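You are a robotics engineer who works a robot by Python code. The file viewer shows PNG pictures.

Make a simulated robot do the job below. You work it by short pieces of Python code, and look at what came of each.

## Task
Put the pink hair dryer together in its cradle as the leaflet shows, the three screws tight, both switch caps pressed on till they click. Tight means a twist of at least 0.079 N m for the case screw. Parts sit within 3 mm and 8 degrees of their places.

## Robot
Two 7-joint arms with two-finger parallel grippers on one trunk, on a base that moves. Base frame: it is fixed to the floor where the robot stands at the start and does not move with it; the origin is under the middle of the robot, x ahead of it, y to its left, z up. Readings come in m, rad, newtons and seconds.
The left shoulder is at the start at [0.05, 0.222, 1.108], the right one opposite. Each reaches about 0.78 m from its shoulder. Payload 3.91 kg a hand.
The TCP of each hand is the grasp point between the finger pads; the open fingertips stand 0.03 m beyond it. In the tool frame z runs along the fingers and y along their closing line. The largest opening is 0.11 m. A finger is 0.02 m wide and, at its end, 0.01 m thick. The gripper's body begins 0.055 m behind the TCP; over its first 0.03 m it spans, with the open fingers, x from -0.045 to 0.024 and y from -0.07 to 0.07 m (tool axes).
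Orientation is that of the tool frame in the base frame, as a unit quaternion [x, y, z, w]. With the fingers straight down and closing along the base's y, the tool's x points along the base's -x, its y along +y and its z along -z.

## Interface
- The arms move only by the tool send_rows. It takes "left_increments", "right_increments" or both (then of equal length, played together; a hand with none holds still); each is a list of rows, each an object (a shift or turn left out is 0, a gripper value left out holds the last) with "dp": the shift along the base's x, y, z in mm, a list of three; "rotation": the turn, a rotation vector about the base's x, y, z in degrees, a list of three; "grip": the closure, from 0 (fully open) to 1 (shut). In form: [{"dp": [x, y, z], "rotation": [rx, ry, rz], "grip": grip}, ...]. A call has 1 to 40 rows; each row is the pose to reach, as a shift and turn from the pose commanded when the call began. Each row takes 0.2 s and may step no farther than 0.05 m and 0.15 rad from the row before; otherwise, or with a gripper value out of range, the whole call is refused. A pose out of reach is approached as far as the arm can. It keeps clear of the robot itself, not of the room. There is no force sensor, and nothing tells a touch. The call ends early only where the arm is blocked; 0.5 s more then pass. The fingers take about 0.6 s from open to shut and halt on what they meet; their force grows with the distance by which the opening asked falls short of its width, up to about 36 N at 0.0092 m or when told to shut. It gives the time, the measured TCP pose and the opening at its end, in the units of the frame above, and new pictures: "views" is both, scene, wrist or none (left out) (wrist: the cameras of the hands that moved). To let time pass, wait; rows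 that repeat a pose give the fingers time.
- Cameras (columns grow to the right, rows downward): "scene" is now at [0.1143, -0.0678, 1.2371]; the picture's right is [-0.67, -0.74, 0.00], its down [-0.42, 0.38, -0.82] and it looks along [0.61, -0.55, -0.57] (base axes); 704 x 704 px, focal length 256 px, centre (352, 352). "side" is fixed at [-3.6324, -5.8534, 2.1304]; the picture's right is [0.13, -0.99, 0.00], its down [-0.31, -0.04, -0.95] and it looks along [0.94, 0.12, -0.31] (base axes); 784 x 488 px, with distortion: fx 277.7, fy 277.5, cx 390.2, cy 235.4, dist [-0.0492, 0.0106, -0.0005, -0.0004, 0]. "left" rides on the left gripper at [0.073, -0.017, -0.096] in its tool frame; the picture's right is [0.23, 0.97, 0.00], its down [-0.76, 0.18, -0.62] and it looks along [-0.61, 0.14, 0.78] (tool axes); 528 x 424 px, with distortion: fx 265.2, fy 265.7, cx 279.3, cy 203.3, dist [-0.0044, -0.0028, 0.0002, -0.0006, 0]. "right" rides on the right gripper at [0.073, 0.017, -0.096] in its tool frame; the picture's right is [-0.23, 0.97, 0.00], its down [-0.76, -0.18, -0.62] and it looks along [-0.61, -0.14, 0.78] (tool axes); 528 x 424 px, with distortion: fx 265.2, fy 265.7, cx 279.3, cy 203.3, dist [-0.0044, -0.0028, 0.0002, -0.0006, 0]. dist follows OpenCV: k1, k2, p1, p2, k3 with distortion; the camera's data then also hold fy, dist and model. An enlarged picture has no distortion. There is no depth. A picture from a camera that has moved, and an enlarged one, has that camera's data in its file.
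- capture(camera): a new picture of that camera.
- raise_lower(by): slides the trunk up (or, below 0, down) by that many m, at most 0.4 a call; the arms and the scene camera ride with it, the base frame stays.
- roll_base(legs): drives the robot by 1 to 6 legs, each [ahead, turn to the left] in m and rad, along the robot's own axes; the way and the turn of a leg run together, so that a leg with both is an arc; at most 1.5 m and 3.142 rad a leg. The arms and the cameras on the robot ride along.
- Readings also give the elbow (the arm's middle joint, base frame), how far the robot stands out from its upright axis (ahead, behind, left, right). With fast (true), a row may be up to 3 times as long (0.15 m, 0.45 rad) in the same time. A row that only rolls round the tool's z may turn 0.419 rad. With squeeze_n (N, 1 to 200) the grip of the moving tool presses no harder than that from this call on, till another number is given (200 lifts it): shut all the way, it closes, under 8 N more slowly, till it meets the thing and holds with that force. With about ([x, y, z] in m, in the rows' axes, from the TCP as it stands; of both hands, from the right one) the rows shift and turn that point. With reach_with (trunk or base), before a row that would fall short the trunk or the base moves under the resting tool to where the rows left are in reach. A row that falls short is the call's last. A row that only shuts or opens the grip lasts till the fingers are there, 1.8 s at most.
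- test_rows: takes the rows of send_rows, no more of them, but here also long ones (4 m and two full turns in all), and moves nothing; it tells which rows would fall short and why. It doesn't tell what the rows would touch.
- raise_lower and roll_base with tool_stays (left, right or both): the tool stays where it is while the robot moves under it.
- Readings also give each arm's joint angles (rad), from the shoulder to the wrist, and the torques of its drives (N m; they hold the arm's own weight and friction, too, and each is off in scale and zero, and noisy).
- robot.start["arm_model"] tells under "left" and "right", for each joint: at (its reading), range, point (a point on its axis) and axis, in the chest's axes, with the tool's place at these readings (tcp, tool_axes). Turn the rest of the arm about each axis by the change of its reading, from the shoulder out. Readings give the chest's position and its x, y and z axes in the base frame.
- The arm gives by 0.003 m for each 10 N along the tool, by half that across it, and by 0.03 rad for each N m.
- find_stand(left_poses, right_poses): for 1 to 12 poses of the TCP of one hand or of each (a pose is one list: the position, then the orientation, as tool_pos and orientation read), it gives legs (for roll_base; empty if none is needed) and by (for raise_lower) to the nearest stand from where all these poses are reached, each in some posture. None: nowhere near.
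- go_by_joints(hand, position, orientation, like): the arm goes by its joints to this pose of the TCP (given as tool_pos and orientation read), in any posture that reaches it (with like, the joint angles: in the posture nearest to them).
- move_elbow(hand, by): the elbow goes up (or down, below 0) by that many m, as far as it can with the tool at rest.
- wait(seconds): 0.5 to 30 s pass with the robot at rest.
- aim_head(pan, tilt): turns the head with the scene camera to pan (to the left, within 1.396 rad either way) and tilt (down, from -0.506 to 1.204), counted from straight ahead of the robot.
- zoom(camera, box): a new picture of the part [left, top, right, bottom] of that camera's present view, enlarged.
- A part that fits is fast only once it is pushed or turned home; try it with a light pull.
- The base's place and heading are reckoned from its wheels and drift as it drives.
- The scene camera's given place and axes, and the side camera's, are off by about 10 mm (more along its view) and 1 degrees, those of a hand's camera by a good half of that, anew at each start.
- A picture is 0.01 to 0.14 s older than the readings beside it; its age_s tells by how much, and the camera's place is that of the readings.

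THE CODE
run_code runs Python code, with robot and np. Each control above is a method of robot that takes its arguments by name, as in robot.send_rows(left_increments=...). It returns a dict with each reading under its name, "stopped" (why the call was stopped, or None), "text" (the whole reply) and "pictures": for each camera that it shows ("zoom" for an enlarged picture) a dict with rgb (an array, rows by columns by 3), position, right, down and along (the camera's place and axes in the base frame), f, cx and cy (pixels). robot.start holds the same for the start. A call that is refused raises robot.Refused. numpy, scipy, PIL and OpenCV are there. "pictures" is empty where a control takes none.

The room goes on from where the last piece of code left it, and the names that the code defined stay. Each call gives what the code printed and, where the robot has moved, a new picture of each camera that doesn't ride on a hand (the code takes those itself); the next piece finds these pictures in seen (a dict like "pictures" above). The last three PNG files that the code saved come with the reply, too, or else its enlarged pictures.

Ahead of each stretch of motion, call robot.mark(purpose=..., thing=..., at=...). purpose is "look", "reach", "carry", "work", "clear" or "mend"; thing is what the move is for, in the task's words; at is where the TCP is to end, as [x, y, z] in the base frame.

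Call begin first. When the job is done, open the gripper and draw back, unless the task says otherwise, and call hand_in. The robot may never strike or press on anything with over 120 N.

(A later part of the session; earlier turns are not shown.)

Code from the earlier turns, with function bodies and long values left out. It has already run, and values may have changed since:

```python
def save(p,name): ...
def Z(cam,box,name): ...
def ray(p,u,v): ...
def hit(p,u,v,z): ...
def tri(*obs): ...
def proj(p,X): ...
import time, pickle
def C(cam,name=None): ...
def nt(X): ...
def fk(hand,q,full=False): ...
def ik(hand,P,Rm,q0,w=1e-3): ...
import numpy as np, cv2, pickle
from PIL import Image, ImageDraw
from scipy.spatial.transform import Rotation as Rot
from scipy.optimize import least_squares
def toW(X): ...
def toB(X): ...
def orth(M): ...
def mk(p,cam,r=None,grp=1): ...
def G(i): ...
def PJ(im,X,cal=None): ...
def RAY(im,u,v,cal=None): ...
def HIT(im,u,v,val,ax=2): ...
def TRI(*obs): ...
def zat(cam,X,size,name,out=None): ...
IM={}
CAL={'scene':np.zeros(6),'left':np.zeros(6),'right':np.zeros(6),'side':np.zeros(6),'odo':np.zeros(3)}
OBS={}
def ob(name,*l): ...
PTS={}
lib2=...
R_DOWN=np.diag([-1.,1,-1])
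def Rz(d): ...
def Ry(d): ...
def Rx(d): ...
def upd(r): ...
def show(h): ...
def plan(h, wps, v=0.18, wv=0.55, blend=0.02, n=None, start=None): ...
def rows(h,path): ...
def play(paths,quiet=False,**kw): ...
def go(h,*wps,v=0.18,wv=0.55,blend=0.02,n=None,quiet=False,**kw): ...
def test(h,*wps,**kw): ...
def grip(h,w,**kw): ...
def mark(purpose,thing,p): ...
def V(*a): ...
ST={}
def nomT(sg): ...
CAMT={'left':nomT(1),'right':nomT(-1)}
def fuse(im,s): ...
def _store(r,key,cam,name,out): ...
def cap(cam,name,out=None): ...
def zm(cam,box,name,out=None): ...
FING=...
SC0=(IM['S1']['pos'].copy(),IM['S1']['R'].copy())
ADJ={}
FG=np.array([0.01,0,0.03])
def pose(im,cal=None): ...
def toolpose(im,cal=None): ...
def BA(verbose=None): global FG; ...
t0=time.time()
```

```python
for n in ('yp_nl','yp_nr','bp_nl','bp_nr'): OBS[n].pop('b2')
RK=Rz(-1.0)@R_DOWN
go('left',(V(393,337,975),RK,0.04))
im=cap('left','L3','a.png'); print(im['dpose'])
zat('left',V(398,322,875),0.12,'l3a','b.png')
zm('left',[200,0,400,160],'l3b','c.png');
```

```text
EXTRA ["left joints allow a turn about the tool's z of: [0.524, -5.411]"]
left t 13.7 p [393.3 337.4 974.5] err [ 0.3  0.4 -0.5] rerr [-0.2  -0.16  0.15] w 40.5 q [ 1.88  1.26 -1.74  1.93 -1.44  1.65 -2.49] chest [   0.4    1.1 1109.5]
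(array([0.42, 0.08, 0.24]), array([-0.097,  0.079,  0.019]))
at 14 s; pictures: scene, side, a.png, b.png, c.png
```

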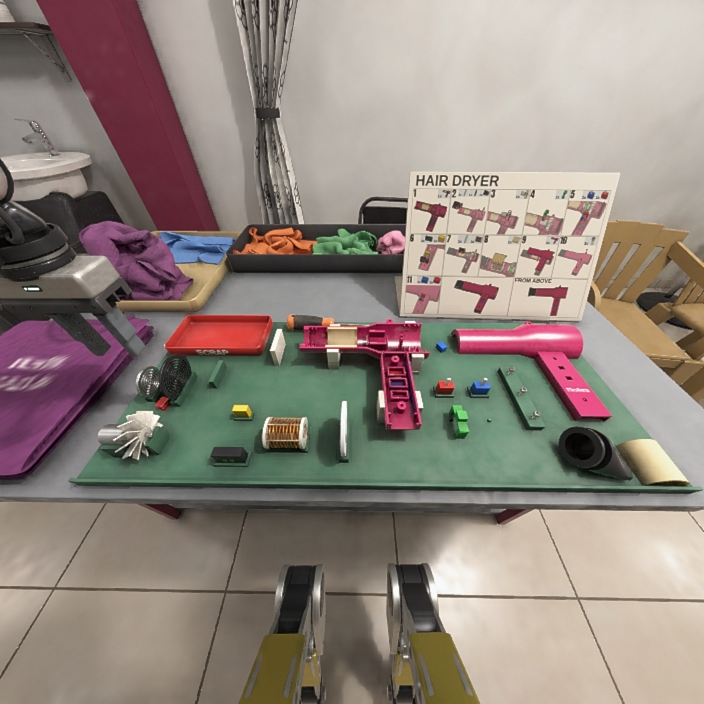

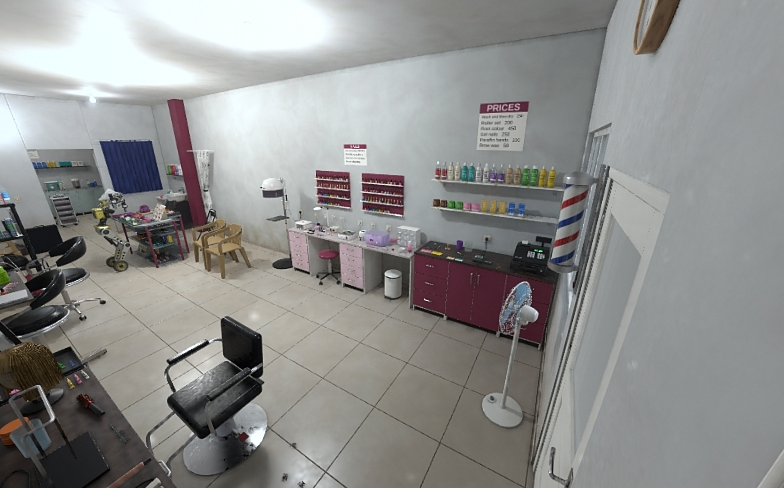

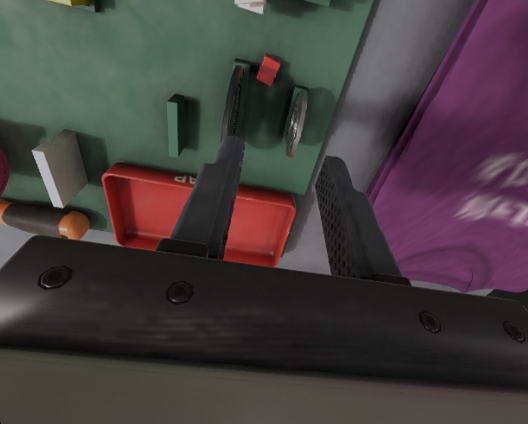

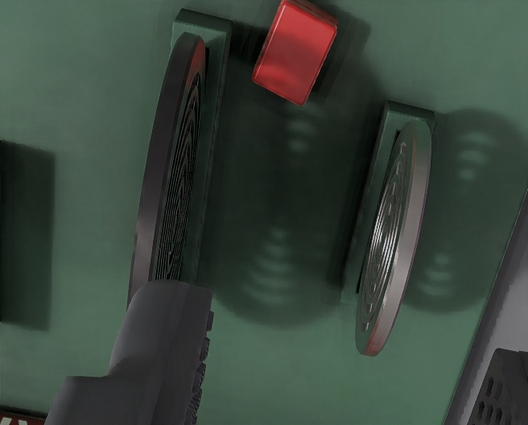

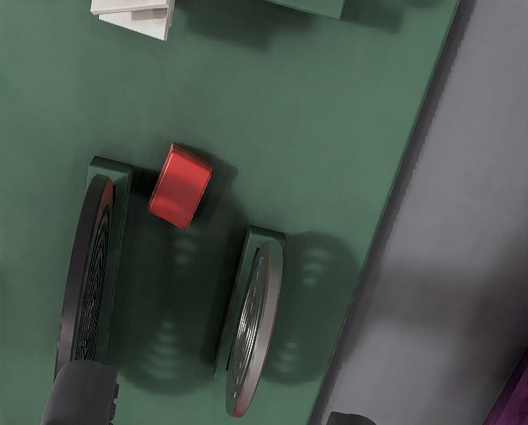

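```python
zm('left',[10,85,200,237],'l3c','a.png'); zm('left',[220,130,350,234],'lf2','b.png'); zm('scene',[165,320,290,420],'b8','c.png');
```

```text
at 14 s; pictures: a.png, b.png, c.png
```

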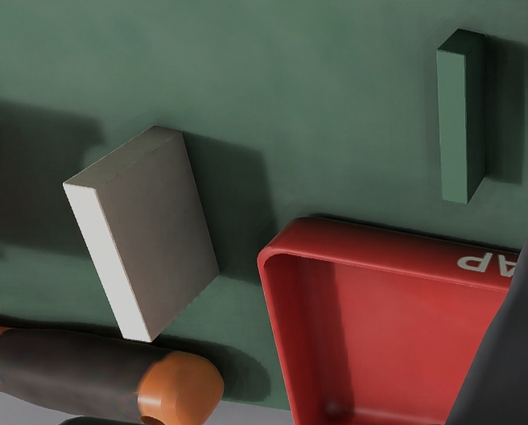

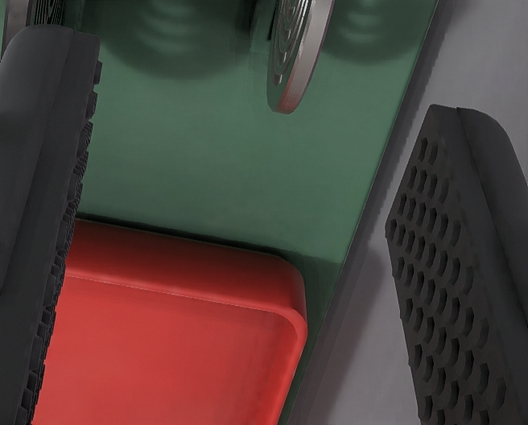

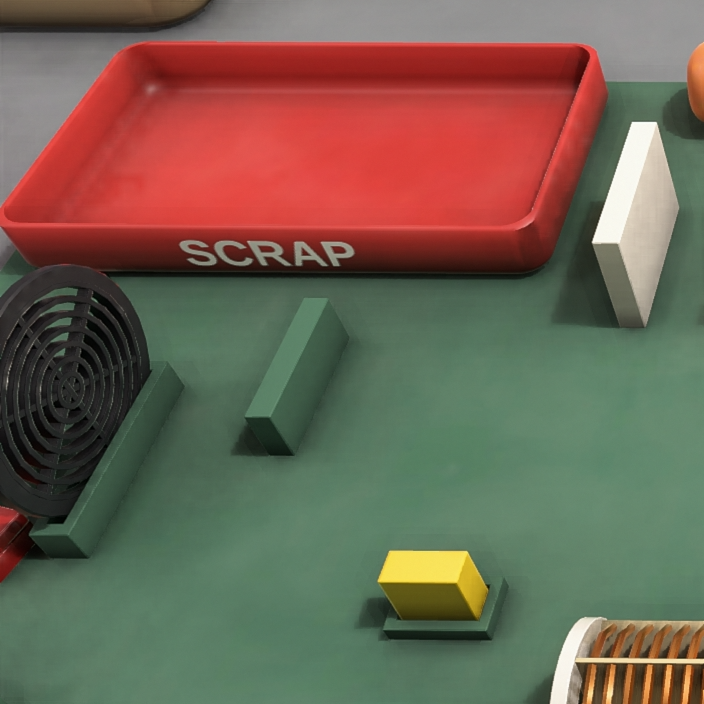

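```python
ob('sup_nl',('b8',593,243),('l3c',96,188));ob('sup_nr',('b8',617,243),('l3c',63,183));ob('sup_fl',('b8',633,122),('l3c',151,342));ob('sup_fr',('b8',657,122),('l3c',124,338))
ob('supb_nl',('b8',619,326),('l3c',182,131),('lfB1',146,69));ob('supb_nr',('b8',645,326),('l3c',156,126),('lfB1',119,65),('l1b',440,130))
ob('gb_nl',('b8',245,417),('l3c',465,54),('l2d',245,275));ob('gb_nr',('b8',270,417),('l3c',437,50),('l2d',227,271));ob('gb_fl',('b8',305,298),('l3c',467,204),('l2d',175,375));ob('gb_fr',('b8',327,298),('l3c',442,200),('l2d',160,371))
ob('dg',('b8',69,389))
ob('y_fl',('b8',388,551));ob('y_fr',('b8',468,551));ob('y_nr',('b8',458,582));ob('y_nl',('b8',378,582))
FING['left']+=[('lf2',1,1,433,105),('lf2',-1,1,386,226),('lf2',1,-1,100,37)]
BA(['sup_nl','sup_nr','sup_fl','sup_fr','supb_nl','supb_nr','gb_nl','gb_fl','dg','sg','boss1','ear','front_near'])
def circ(c,ax,r,n=72):
    ax=np.asarray(ax,float);ax=ax/np.linalg.norm(ax);a=np.cross(ax,[0,0,1.]) if abs(ax[2])<.9 else np.cross(ax,[1.,0,0]);a/=np.linalg.norm(a);b=np.cross(ax,a)
    t=np.linspace(0,2*np.pi,n+1)[:,None]; return np.asarray(c)+r*(np.cos(t)*a+np.sin(t)*b)
def draw(i,curves,out=None,s=2,box=None,gamma=1.0):
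    im=G(i); a=im['rgb']
    if gamma!=1: a=(255*(a/255.)**gamma).astype(np.uint8)
    if box is None: box=[0,0,a.shape[1],a.shape[0]]
    a=cv2.resize(np.ascontiguousarray(a[box[1]:box[3],box[0]:box[2]]),None,fx=s,fy=s,interpolation=cv2.INTER_CUBIC)
    cols=[(255,255,0),(0,255,255),(0,255,0),(255,128,0),(255,255,255),(80,120,255)]
    for k,c in enumerate(curves):
        uv=(PJ(im,np.atleast_2d(c))-box[:2]+0.5)*s-0.5
        if len(uv)==1: cv2.drawMarker(a,tuple(int(round(x)) for x in uv[0]),cols[k%6],cv2.MARKER_CROSS,10,1)
        else: cv2.polylines(a,[np.round(uv*16).astype(np.int32)],False,cols[k%6],1,cv2.LINE_AA,4)
    if out: Image.fromarray(a).save(out)
    return a
def fitcurves(fun,x0,obs,prior=None):
    # fun(x)-> list of 3D curves; obs: (image, curve index, [(u,v),...])
    def f(x):
        cs=fun(x);res=[]
        for i,k,pts in obs:
            uv=PJ(i,np.atleast_2d(cs[k])); 
            for p in np.array(pts,float):
                if len(uv)==1: res+=list(uv[0]-p); continue
                a=uv[:-1];d=uv[1:]-a;t=np.clip(((p-a)*d).sum(1)/np.maximum((d*d).sum(1),1e-9),0,1);e=a+t[:,None]*d-p;j=np.argmin((e*e).sum(1))
                res.append(np.linalg.norm(e[j])*np.sign(d[j,0]*e[j,1]-d[j,1]*e[j,0]))
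        if prior is not None: res+=list((x-np.array(x0))/np.array(prior))
        return np.array(res)
    s=least_squares(f,np.array(x0,float),loss='soft_l1',f_scale=2); print('res',s.fun.round(1)); 
    try: print('sd',np.sqrt(np.diag(np.linalg.inv(s.jac.T@s.jac))).round(2))
    except: pass
    return s.x
def disc(x):
    c=V(*x[:3]);ax=Rz(x[5])@Rx(x[6])@np.array([0,1.,0])
    return [circ(c-ax*x[4]/2e3,ax,x[3]/1e3),circ(c+ax*x[4]/2e3,ax,x[3]/1e3),c-ax*x[4]/2e3]
xs=fitcurves(disc,[393,339,873,24,3.5,-1,0],[('b3',2,[(365,190)]),('l1d',2,[(328,298)]),('b3',1,[(276,205),(300,135),(355,98)]),('b3',0,[(290,215),(380,97),(340,284)]),('l3a',0,[(367,356),(412,120),(405,260)]),('l3a',1,[(378,354),(431,170),(417,260)]),('l1d',1,[(376,290),(340,348)])],[20,20,20,5,1,3,3]);print(xs)
xd=fitcurves(disc,[407,304,868,36,3.5,-1,0],[('b3',2,[(527,158)]),('l1d',2,[(234,297)]),('l2d',2,[(375,314)]),('b3',1,[(412,175),(450,72),(500,29)]),('b3',0,[(610,130),(560,37),(470,290)]),('l2d',0,[(293,350),(350,407)]),('l2d',1,[(494,285),(450,375)]),('l3a',0,[(140,200),(160,95),(130,290)]),('l3a',1,[(165,200),(190,85)])],[20,20,20,5,1,3,3]);print(xd)
draw('l3a',disc(xs)+disc(xd),'a.png',gamma=.7);draw('b3',disc(xs)+disc(xd),'b.png',box=[250,0,680,380]);
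```

```text
scene [ 0.11 -0.07  0.51] [-4.6  6.7 10.4] sd [0.11 0.14 0.09] [1.  0.9 1.2]
left [-0.27 -0.05  0.42] [-1.4  0.4  6. ] sd [0.16 0.13 0.09] [0.4 0.6 1.2]
right [ 0.34 -0.08  0.01] [-2.3 -1.5 -6.4] sd [0.3  0.24 0.13] [3.2 3.2 2.2]
odo [-0.0064 -0.0081 -0.0032] fg [ 9.5027  0.8867 29.9015] rms 0.5844700012324716
{'left_0': [-0.04, -0.08, -0.04, 0.1, 0.1, -0.0], 'left_1': [0.07, 0.01, 0.07, 0.0, -0.1, 0.1], 'left_2': [0.01, 0.02, -0.01, -0.1, 0.1, -0.0], 'right_0': [0.02, 0.01, 0.01, -0.0, 0.0, 0.0]}
boss1 [432.1 -68.1 882.1] [0.9 0.6 1.5] {}
ear [536.  -70.2 882.2] [1.9 0.7 2. ] {}
front_near [461.8 100.6 881.2] [1.2 0.7 1.9] {}
sup_nl [462.9 155.4 873.6] [0.8 0.6 1.4] {}
sup_nr [462.1 147.5 874.5] [0.8 0.6 1.4] {}
dg [407.7 301.6 869.7] [1.2 1.3 1.8] {'l1d': 2.2}
sg [392.3 334.9 876.2] [2.  2.5 2.7] {'l1d': 4.0}
sup_fl [522.5 154.4 874.3] [0.9 0.7 1.4] {}
sup_fr [522.4 145.9 874.3] [0.9 0.7 1.4] {}
supb_nl [462.9 155.9 832.6] [0.9 0.7 1.5] {}
supb_nr [462.9 147.7 832.6] [0.9 0.7 1.4] {}
gb_nl [409.3 256.4 852.8] [0.8 0.6 1.5] {}
gb_fl [459.  255.5 853. ] [0.9 0.6 1.5] {}
res [  0.4   1.1 -12.3   0.5   1.4  -2.9  -0.2  -1.3   1.9  -0.    0.7   0.8   1.5  -0.5   0.   -0.1  -0.3  -0.9   0.6   0.7  -0.7   0.5  -0.7   0.6  -0.1]
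sd [0.23 0.22 0.33 0.2  0.2  0.36 0.56]
[405.2544 353.0152 858.7995  26.6499   2.7839   0.8091  -0.1712]
res [-0.4  3.9 -1.8 -0.5 -0.  -3.9 -0.2 -5.4 -0.6  1.6 -1.7  3.  -0.5  0.6 -0.3  2.2 -0.5 -1.8  1.   0.1  0.9 -0.  -0.   0.1  0.4  0.7  0.2  0.7]
sd [0.19 0.31 0.43 0.31 0.18 0.41 0.46]
[406.8045 303.161  869.5353  37.9398   4.185   -0.3768   1.9581]
at 14 s; pictures: a.png, b.png
```

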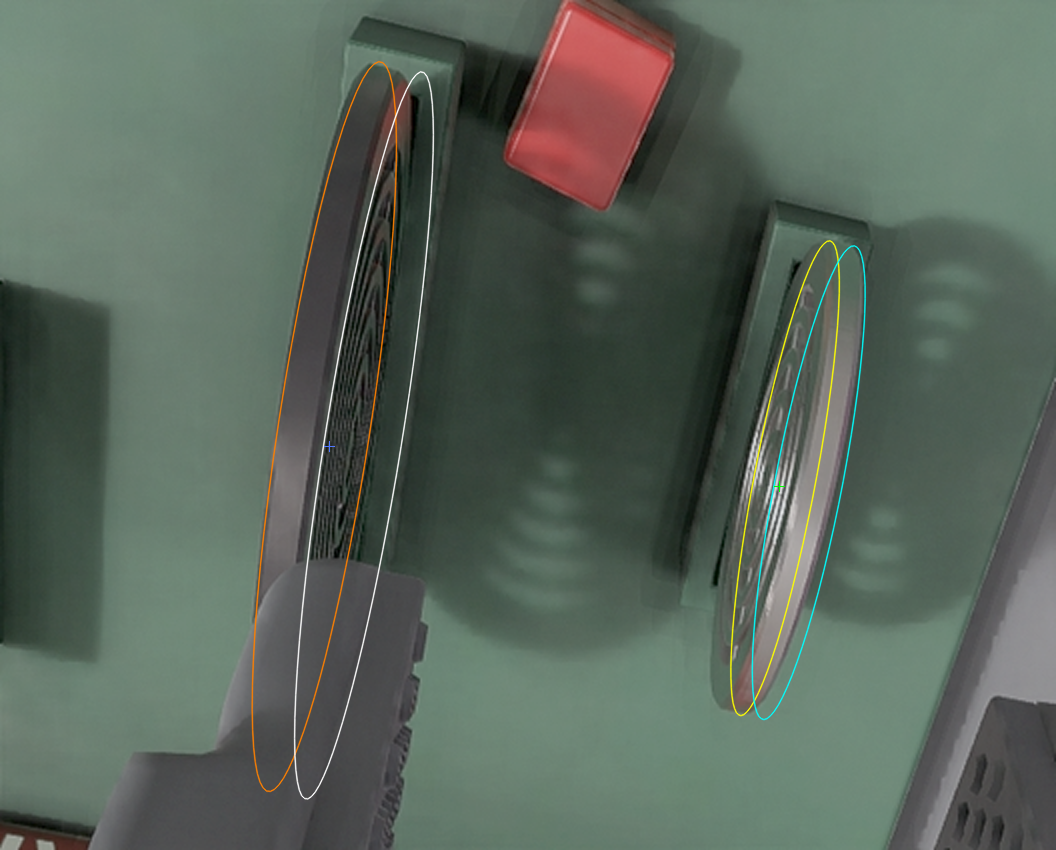

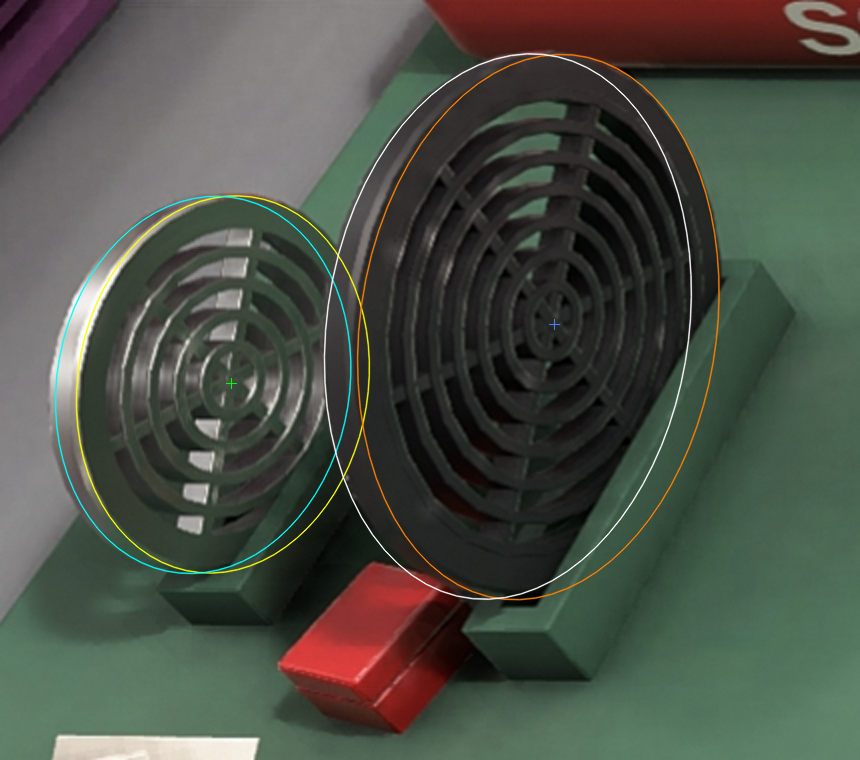

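```python
OBS.pop('sg');PTS.pop('sg')
def big(i,out,s=2,box=None,gamma=0.75): draw(i,[],out,s=s,box=box,gamma=gamma)
zat('left',V(405,353,862),0.075,'l3d');big('l3d','a.png')
zat('left',V(402,303,872),0.10,'l3e');big('l3e','b.png')
```

```text
at 14 s; pictures: a.png, b.png
```

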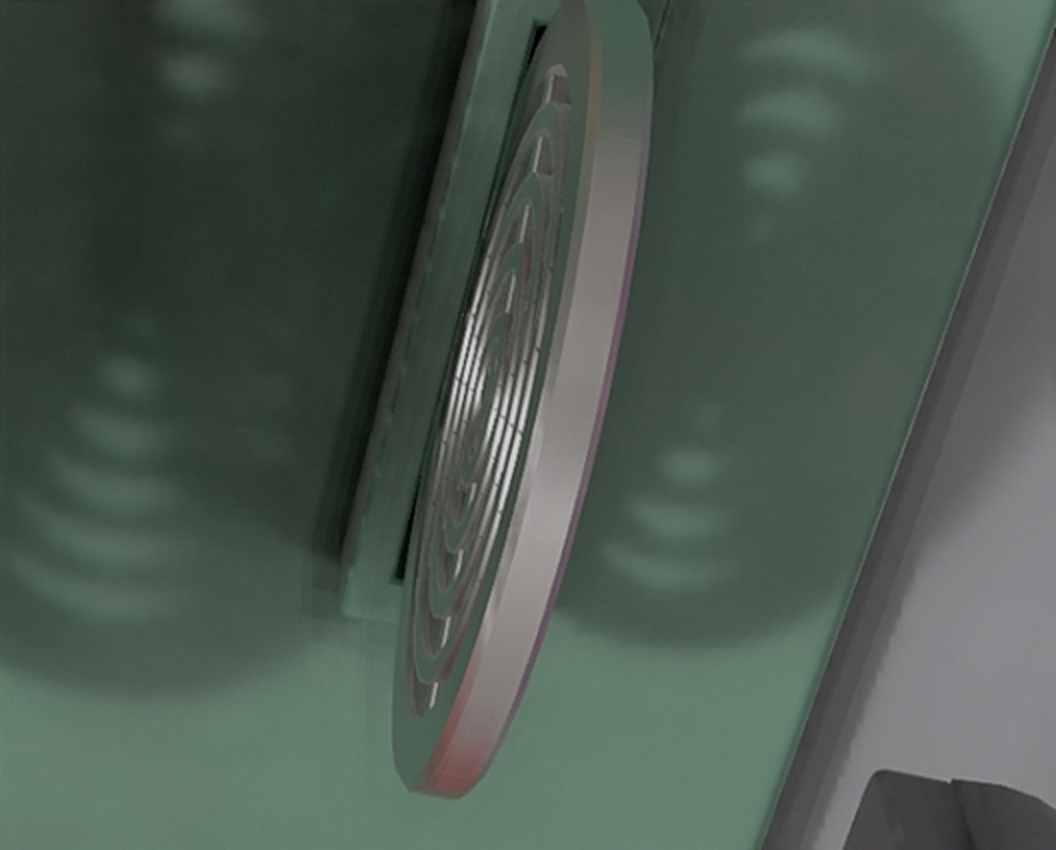

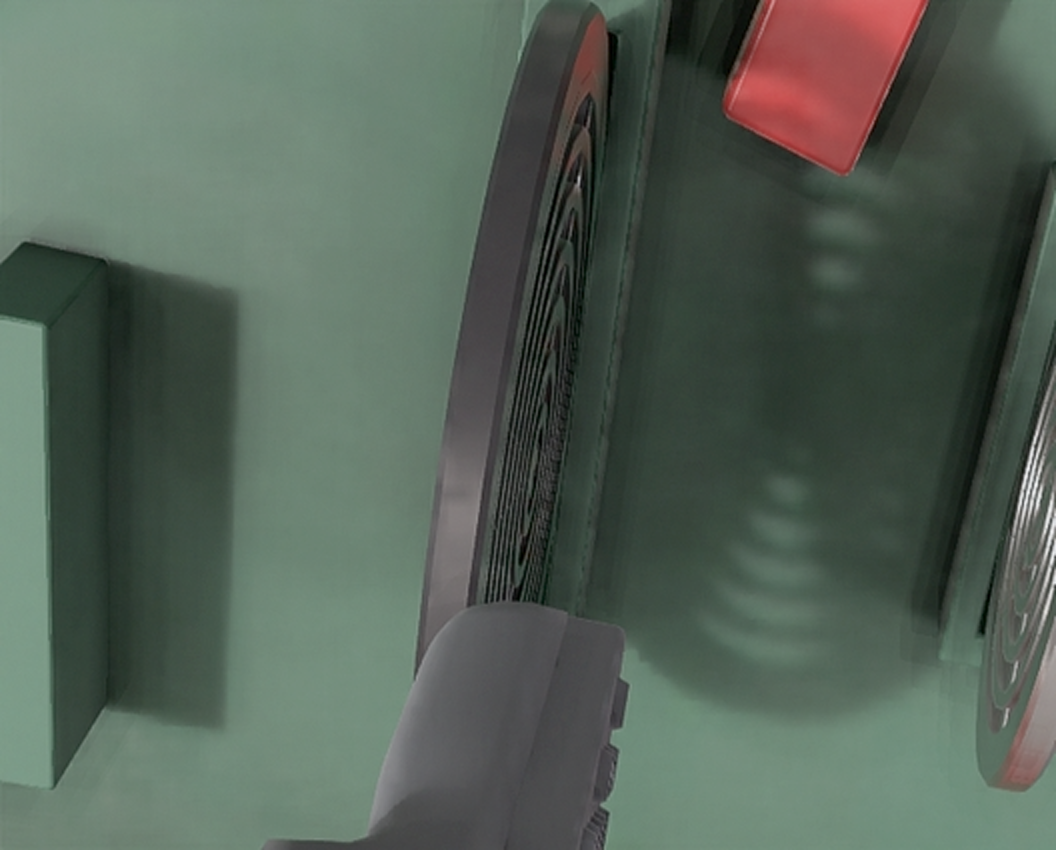

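```python
def H2(*pts,s=2,o=(0,0)): return [((u+.5)/s-.5+o[0],(v+.5)/s-.5+o[1]) for u,v in pts]
BA()
xs=fitcurves(disc,[405,353,859,26.5,4,-1,0],[('b3',2,[(365,190)]),('b3',1,[(275,205),(300,135),(355,97)]),('b3',0,[(289,200),(380,97),(340,286)]),
 ('l3d',0,H2((393,730),(418,794),(490,585),(545,370),(590,70))),('l3d',1,H2((653,70),(613,370),(555,605),(490,762),(460,799))),('l1d',1,[(376,290),(340,348)])],[20,20,20,5,1,3,3]);print(xs)
xd=fitcurves(disc,[407,304,869,37.5,4,-1,0],[('b3',2,[(527,158)]),('l1d',2,[(234,297)]),('l2d',2,[(375,314)]),('b3',1,[(412,175),(450,72),(500,29)]),('b3',0,[(610,130),(560,37),(470,290)]),('l2d',0,[(293,350),(350,407)]),('l2d',1,[(494,285),(450,375)]),('l3e',0,H2((415,660),(438,450),(470,260),(507,105),(555,0))),('l3e',1,H2((479,590),(510,370),(560,120),(595,3),(608,60)))],[20,20,20,5,1,3,3]);print(xd)
draw('l3a',disc(xs)+disc(xd),'a.png',gamma=.7);draw('b3',disc(xs)+disc(xd),'b.png',box=[250,0,680,380]);
```

```text
scene [ 0.11 -0.03  0.51] [-4.9  6.7 10.4] sd [0.11 0.14 0.09] [1.  0.9 1.2]
left [-0.26 -0.05  0.43] [-1.5  0.4  6. ] sd [0.16 0.13 0.09] [0.4 0.6 1.2]
right [ 0.34 -0.08  0.01] [-2.1 -1.6 -6.4] sd [0.3  0.24 0.13] [3.1 3.3 2.2]
odo [-0.0062 -0.008  -0.0032] fg [ 9.5052  0.8993 29.8993] rms 0.549588077549745
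{'left_0': [-0.03, -0.08, -0.04, 0.1, 0.1, -0.0], 'left_1': [0.06, 0.01, 0.07, 0.0, -0.1, 0.1], 'left_2': [0.01, 0.02, -0.01, -0.1, 0.1, -0.0], 'right_0': [0.02, 0.0, 0.01, -0.0, 0.1, 0.0]}
res [ 3.   1.3  0.2 -3.1  0.2  0.7  0.6  1.1  0.8  3.9 -1.5 -0.  -0.6 -0.2  1.2  1.5 -1.8 -0.8 -1.9 -0.5 -0.  -0.1  0.   0.  -0.2  0.2  0.2]
sd [0.17 0.12 0.32 0.18 0.1  0.2  0.33]
[404.2617 351.4882 859.981   26.6921   3.8283  -0.5046   0.6757]
res [ 0.2  2.1 -1.8 -0.1  0.7 -3.8 -0.2 -6.7 -0.4 -0.3 -1.   7.3 -0.2  1.8 -0.9  1.2 -0.8 -1.  -0.3  1.5  1.   0.6  0.6  1.4 -1.5  0.4 -0.  -0.1  0.1 -0.1 -0.1
  0.2  0.1]
sd [0.16 0.13 0.21 0.16 0.11 0.26 0.17]
[406.2242 301.849  870.9002  37.2243   3.9485  -0.5208   0.179 ]
at 14 s; pictures: a.png, b.png
```

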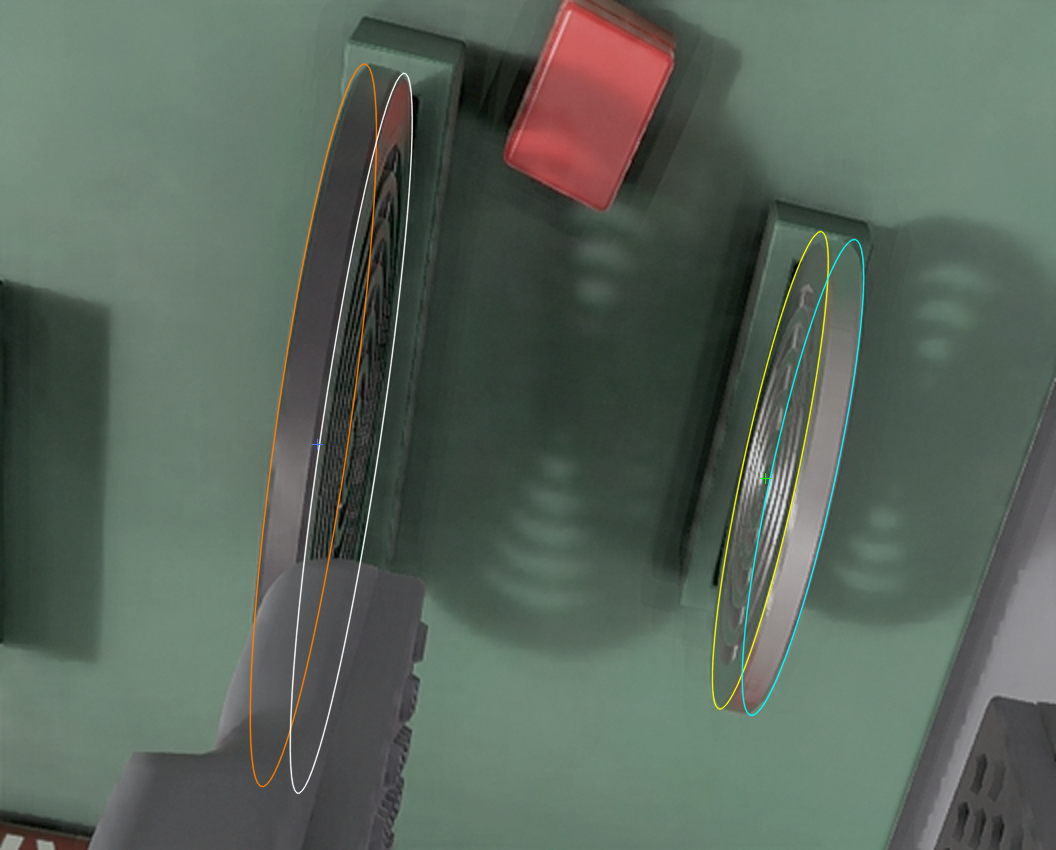

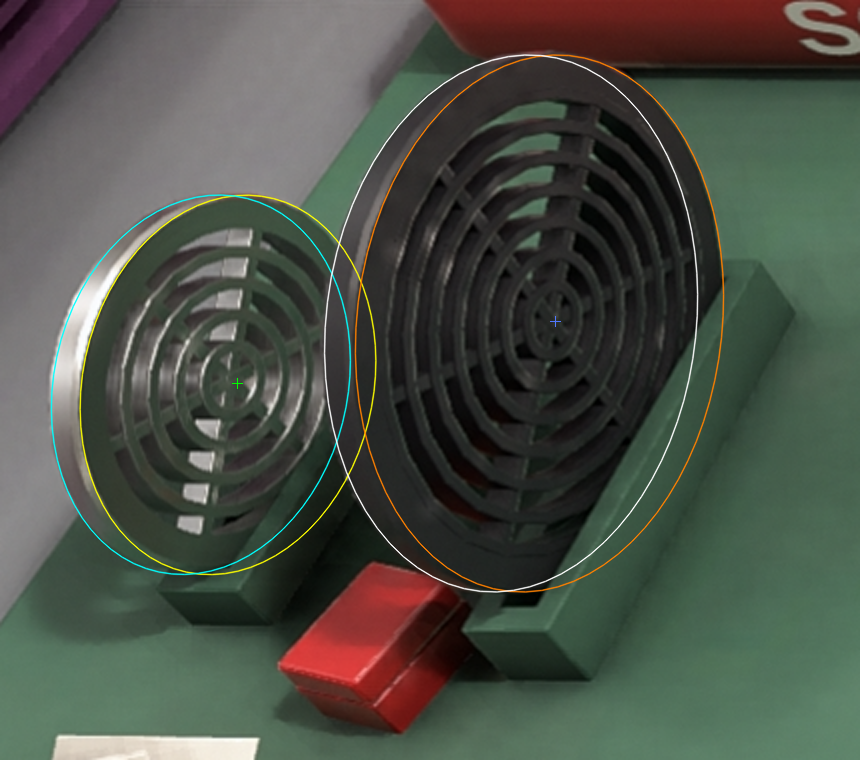

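```python
RK=Rz(-0.9)@R_DOWN
def play_filter(): pass
lib2=lib2.replace("if l.split(':')[0] not in robot.start]","if l.split(':')[0] not in robot.start and 'allow a turn' not in l]")
exec(lib2)
mark('reach','small silver grille',V(404.5,351.5,897))
go('left',(V(404.3,351.3,935),RK,0.02),(V(404.3,351.3,897.3),RK,0.02),v=0.1)
cap('left','L4');zm('left',[215,95,345,199],'l4a')
def fingers(h,pose_=None,w=None):
    p,R=pose_ or (ST[h]['p'],ST[h]['R']); w=ST[h]['w'] if w is None else w; out=[]
    for s in (1,-1):
        out.append(p+np.array([[.0095,s*w/2,-.02],[.0095,s*w/2,.03],[-.0095,s*w/2,.03],[-.0095,s*w/2,-.02]])@R.T)
    return out
draw('l4a',disc(xs)+fingers('left'),'a.png',gamma=.7);
```

```text
left t 15.3 p [403.8 351.  895.6] err [-0.5 -0.3 -1.7] rerr [-0.23 -0.04  0.05] w 19.7 q [ 1.71  1.26 -1.8   1.88 -1.56  1.46 -2.54] chest [   0.4    1.1 1109.6]
at 15 s; pictures: scene, side, a.png
```

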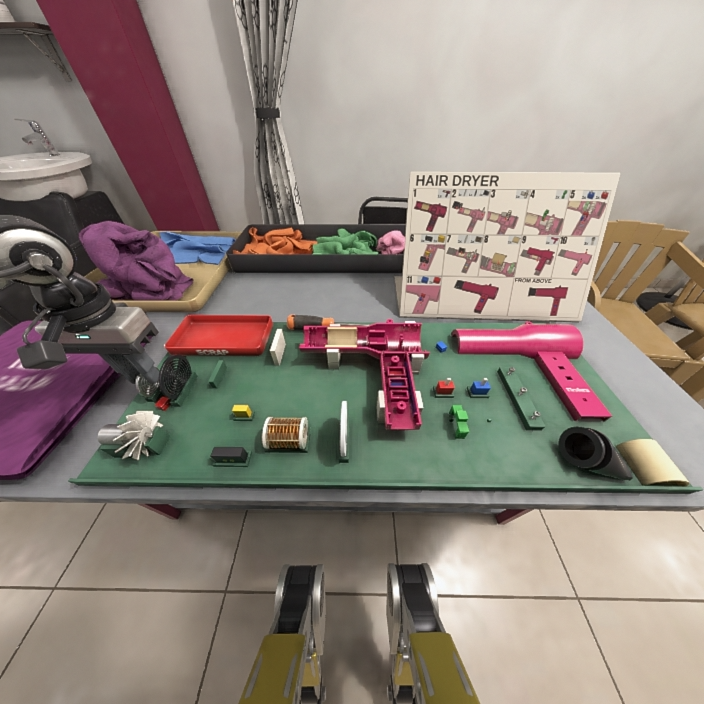

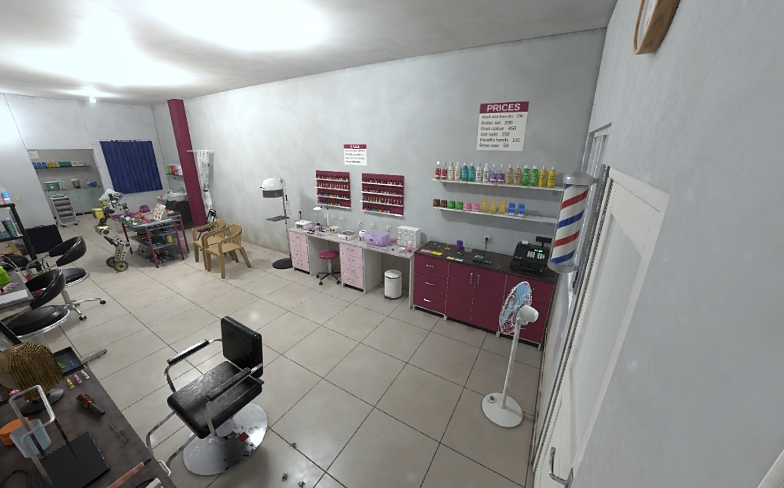

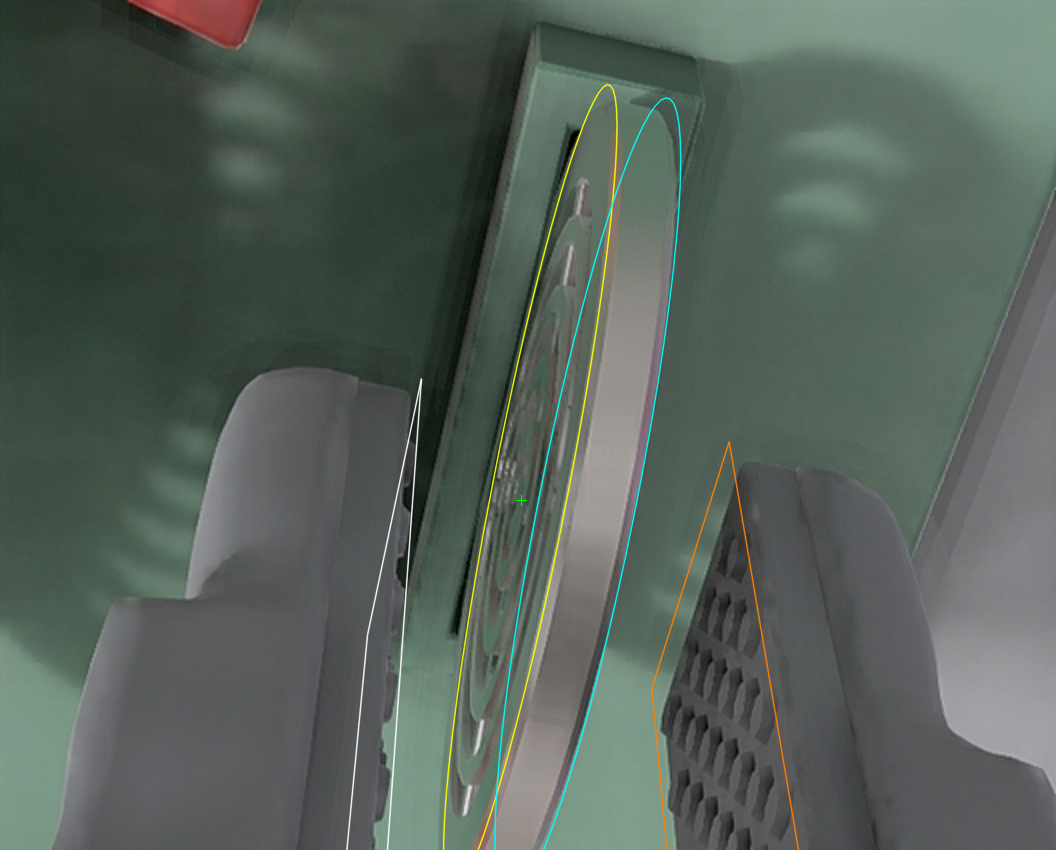

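```python
def fingers(i,w=None):
    im=G(i);p,R=toolpose(im); w=im['w'] if w is None else w; out=[]
    for s in (1,-1):
        out.append(p+np.array([[.0095,s*w/2,-.02],[.0095,s*w/2,.03],[-.0095,s*w/2,.03],[-.0095,s*w/2,-.02]])@R.T)
    return out
grip('left',0.0,squeeze_n=18)
zm('left',[215,95,345,199],'l5a')
pg,Rg=toolpose('l5a'); print(pg*1e3)
HELD=Rg.T@(V(*xs[:3])-pg); print('centre in tool',HELD*1e3)
draw('l5a',disc(xs)+fingers('l5a'),'a.png',gamma=.7);
mark('carry','small silver grille',V(491,82,918))
go('left',V(404.3,351.3,985),V(440,270,992),V(491,100,975),V(491,82,955),v=0.2)
cap('left','L6','b.png')
zm('left',[190,60,370,204],'l6a');big('l6a','c.png')
```

```text
left t 16.3 p [403.9 351.4 895.6] err [-0.4  0.1 -1.7] rerr [-0.11 -0.02  0.05] w 2.8 q [ 1.71  1.26 -1.8   1.88 -1.56  1.46 -2.54] chest [   0.4    1.3 1109.6]
[404.3925 351.7708 896.7868]
centre in tool [ 0.1605 -0.2147 36.8062]
left t 19.1 p [490.6  79.9 955.1] err [-0.4 -2.1  0.1] rerr [-0.11 -0.02  0.16] w 3.0 q [ 1.76  0.4  -1.72  1.45 -1.39  1.52 -2.12] chest [   1.9    0.6 1106.8]
at 19 s; pictures: scene, side, a.png, b.png, c.png
```

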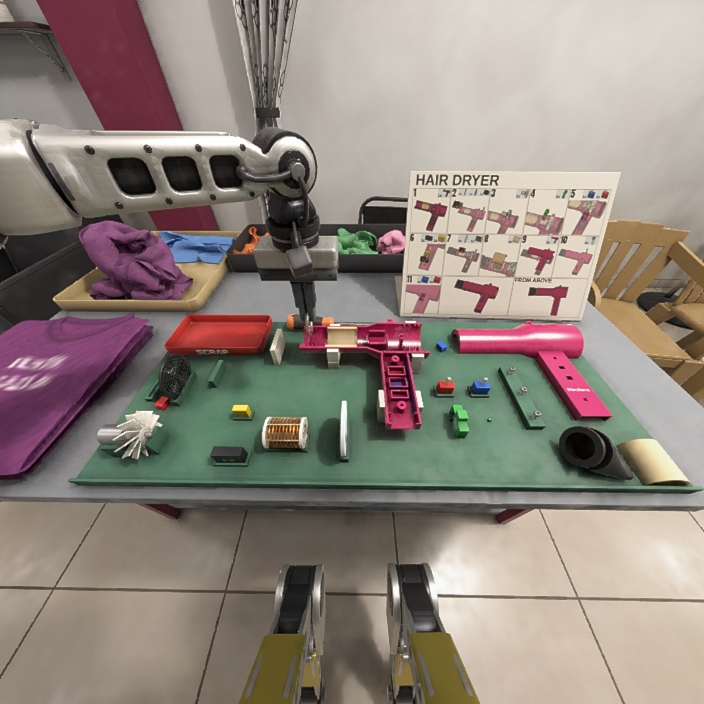

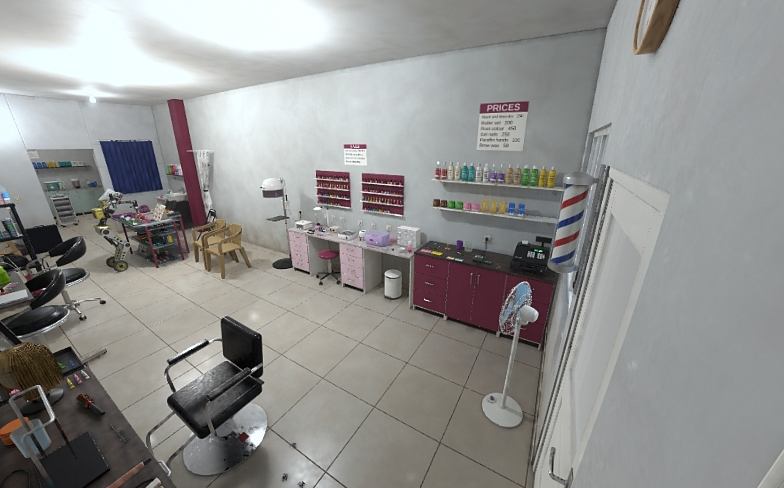

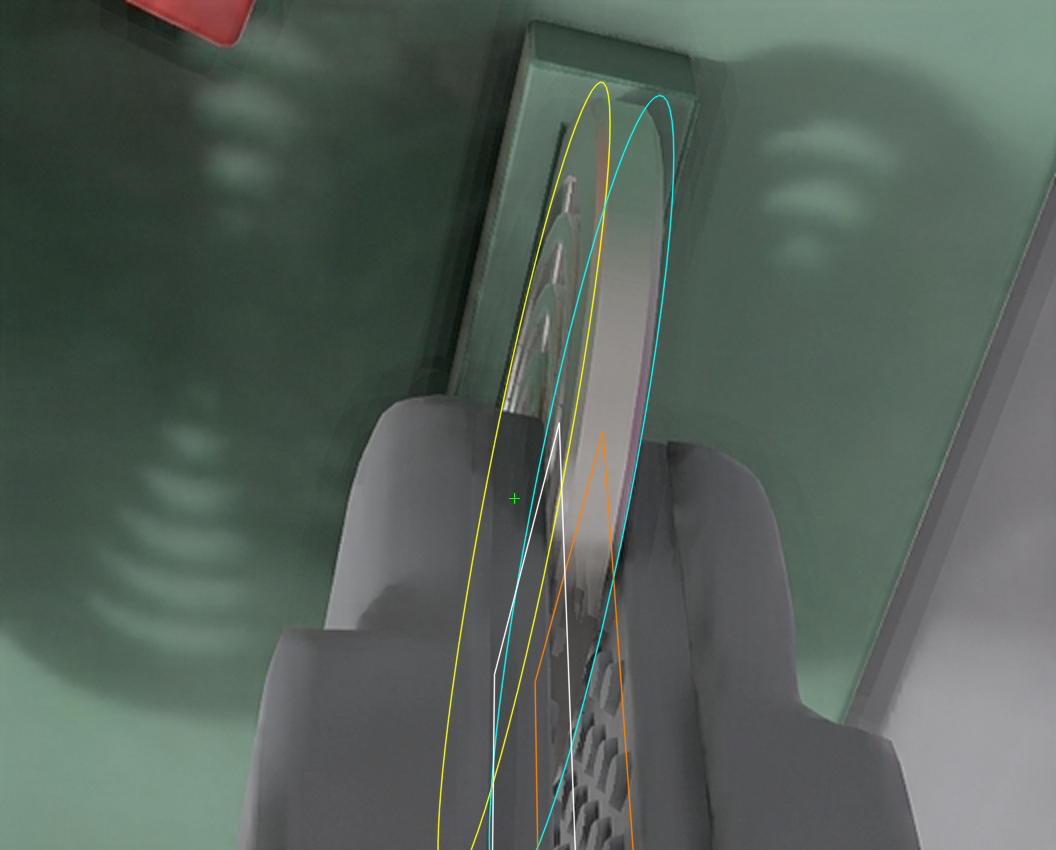

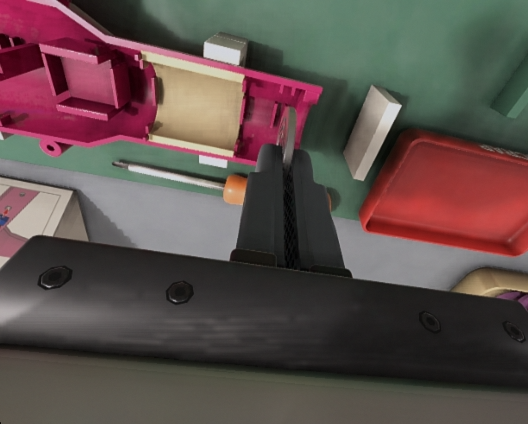

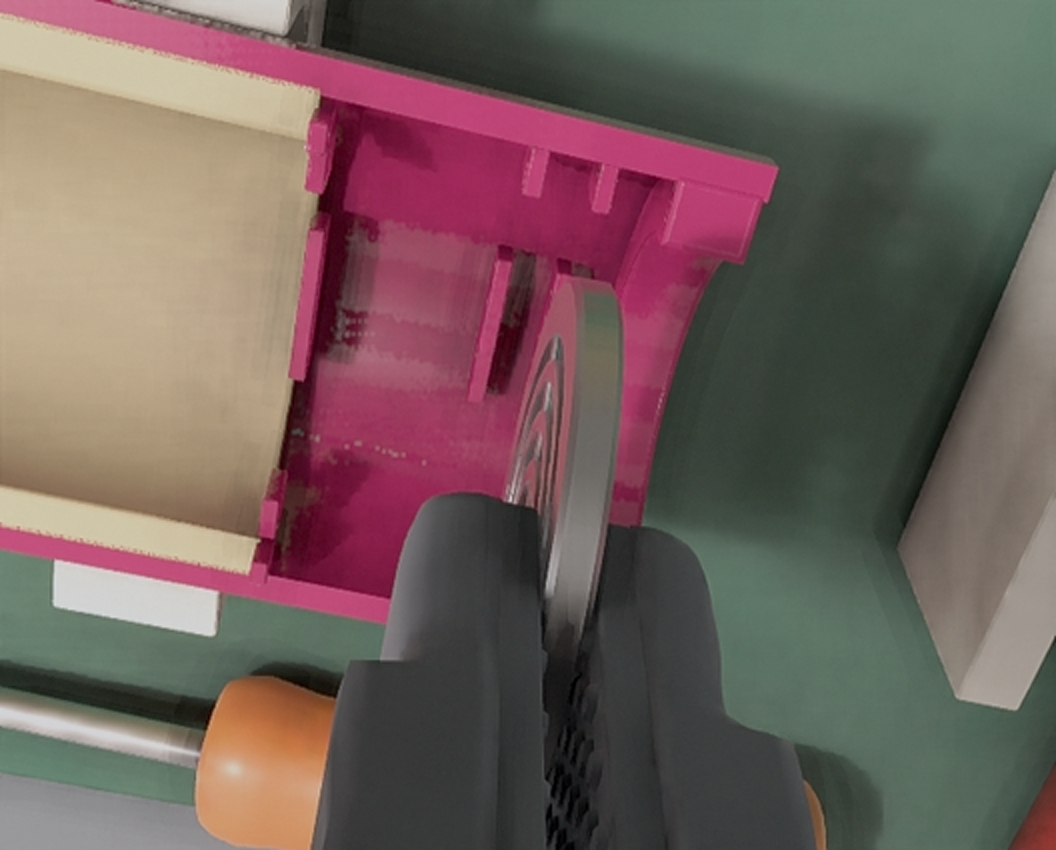

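```python
cap('scene','S6');print(IM['S1']['pos'],IM['a4']['pos'],IM['b8']['pos'],IM['S6']['pos'])
for i in ('a4','b8','S6'): print(np.degrees(Rot.from_matrix(IM[i]['R']@IM['S1']['R'].T).as_rotvec()))
zm('left',[0,10,190,162],'l6b');big('l6b','a.png')
zm('left',[330,70,528,229],'l6c');big('l6c','b.png')
zm('left',[90,110,260,246],'l6d');big('l6d','c.png')
```

```text
[0.1314 0.0009 1.2185] [0.1316 0.0008 1.2197] [0.1314 0.0009 1.2188] [0.1316 0.0008 1.2178]
[0.0003 0.0086 0.0045]
[-0.0026  0.0031  0.0053]
[-0.0004  0.0104  0.0053]
at 19 s; pictures: a.png, b.png, c.png
```

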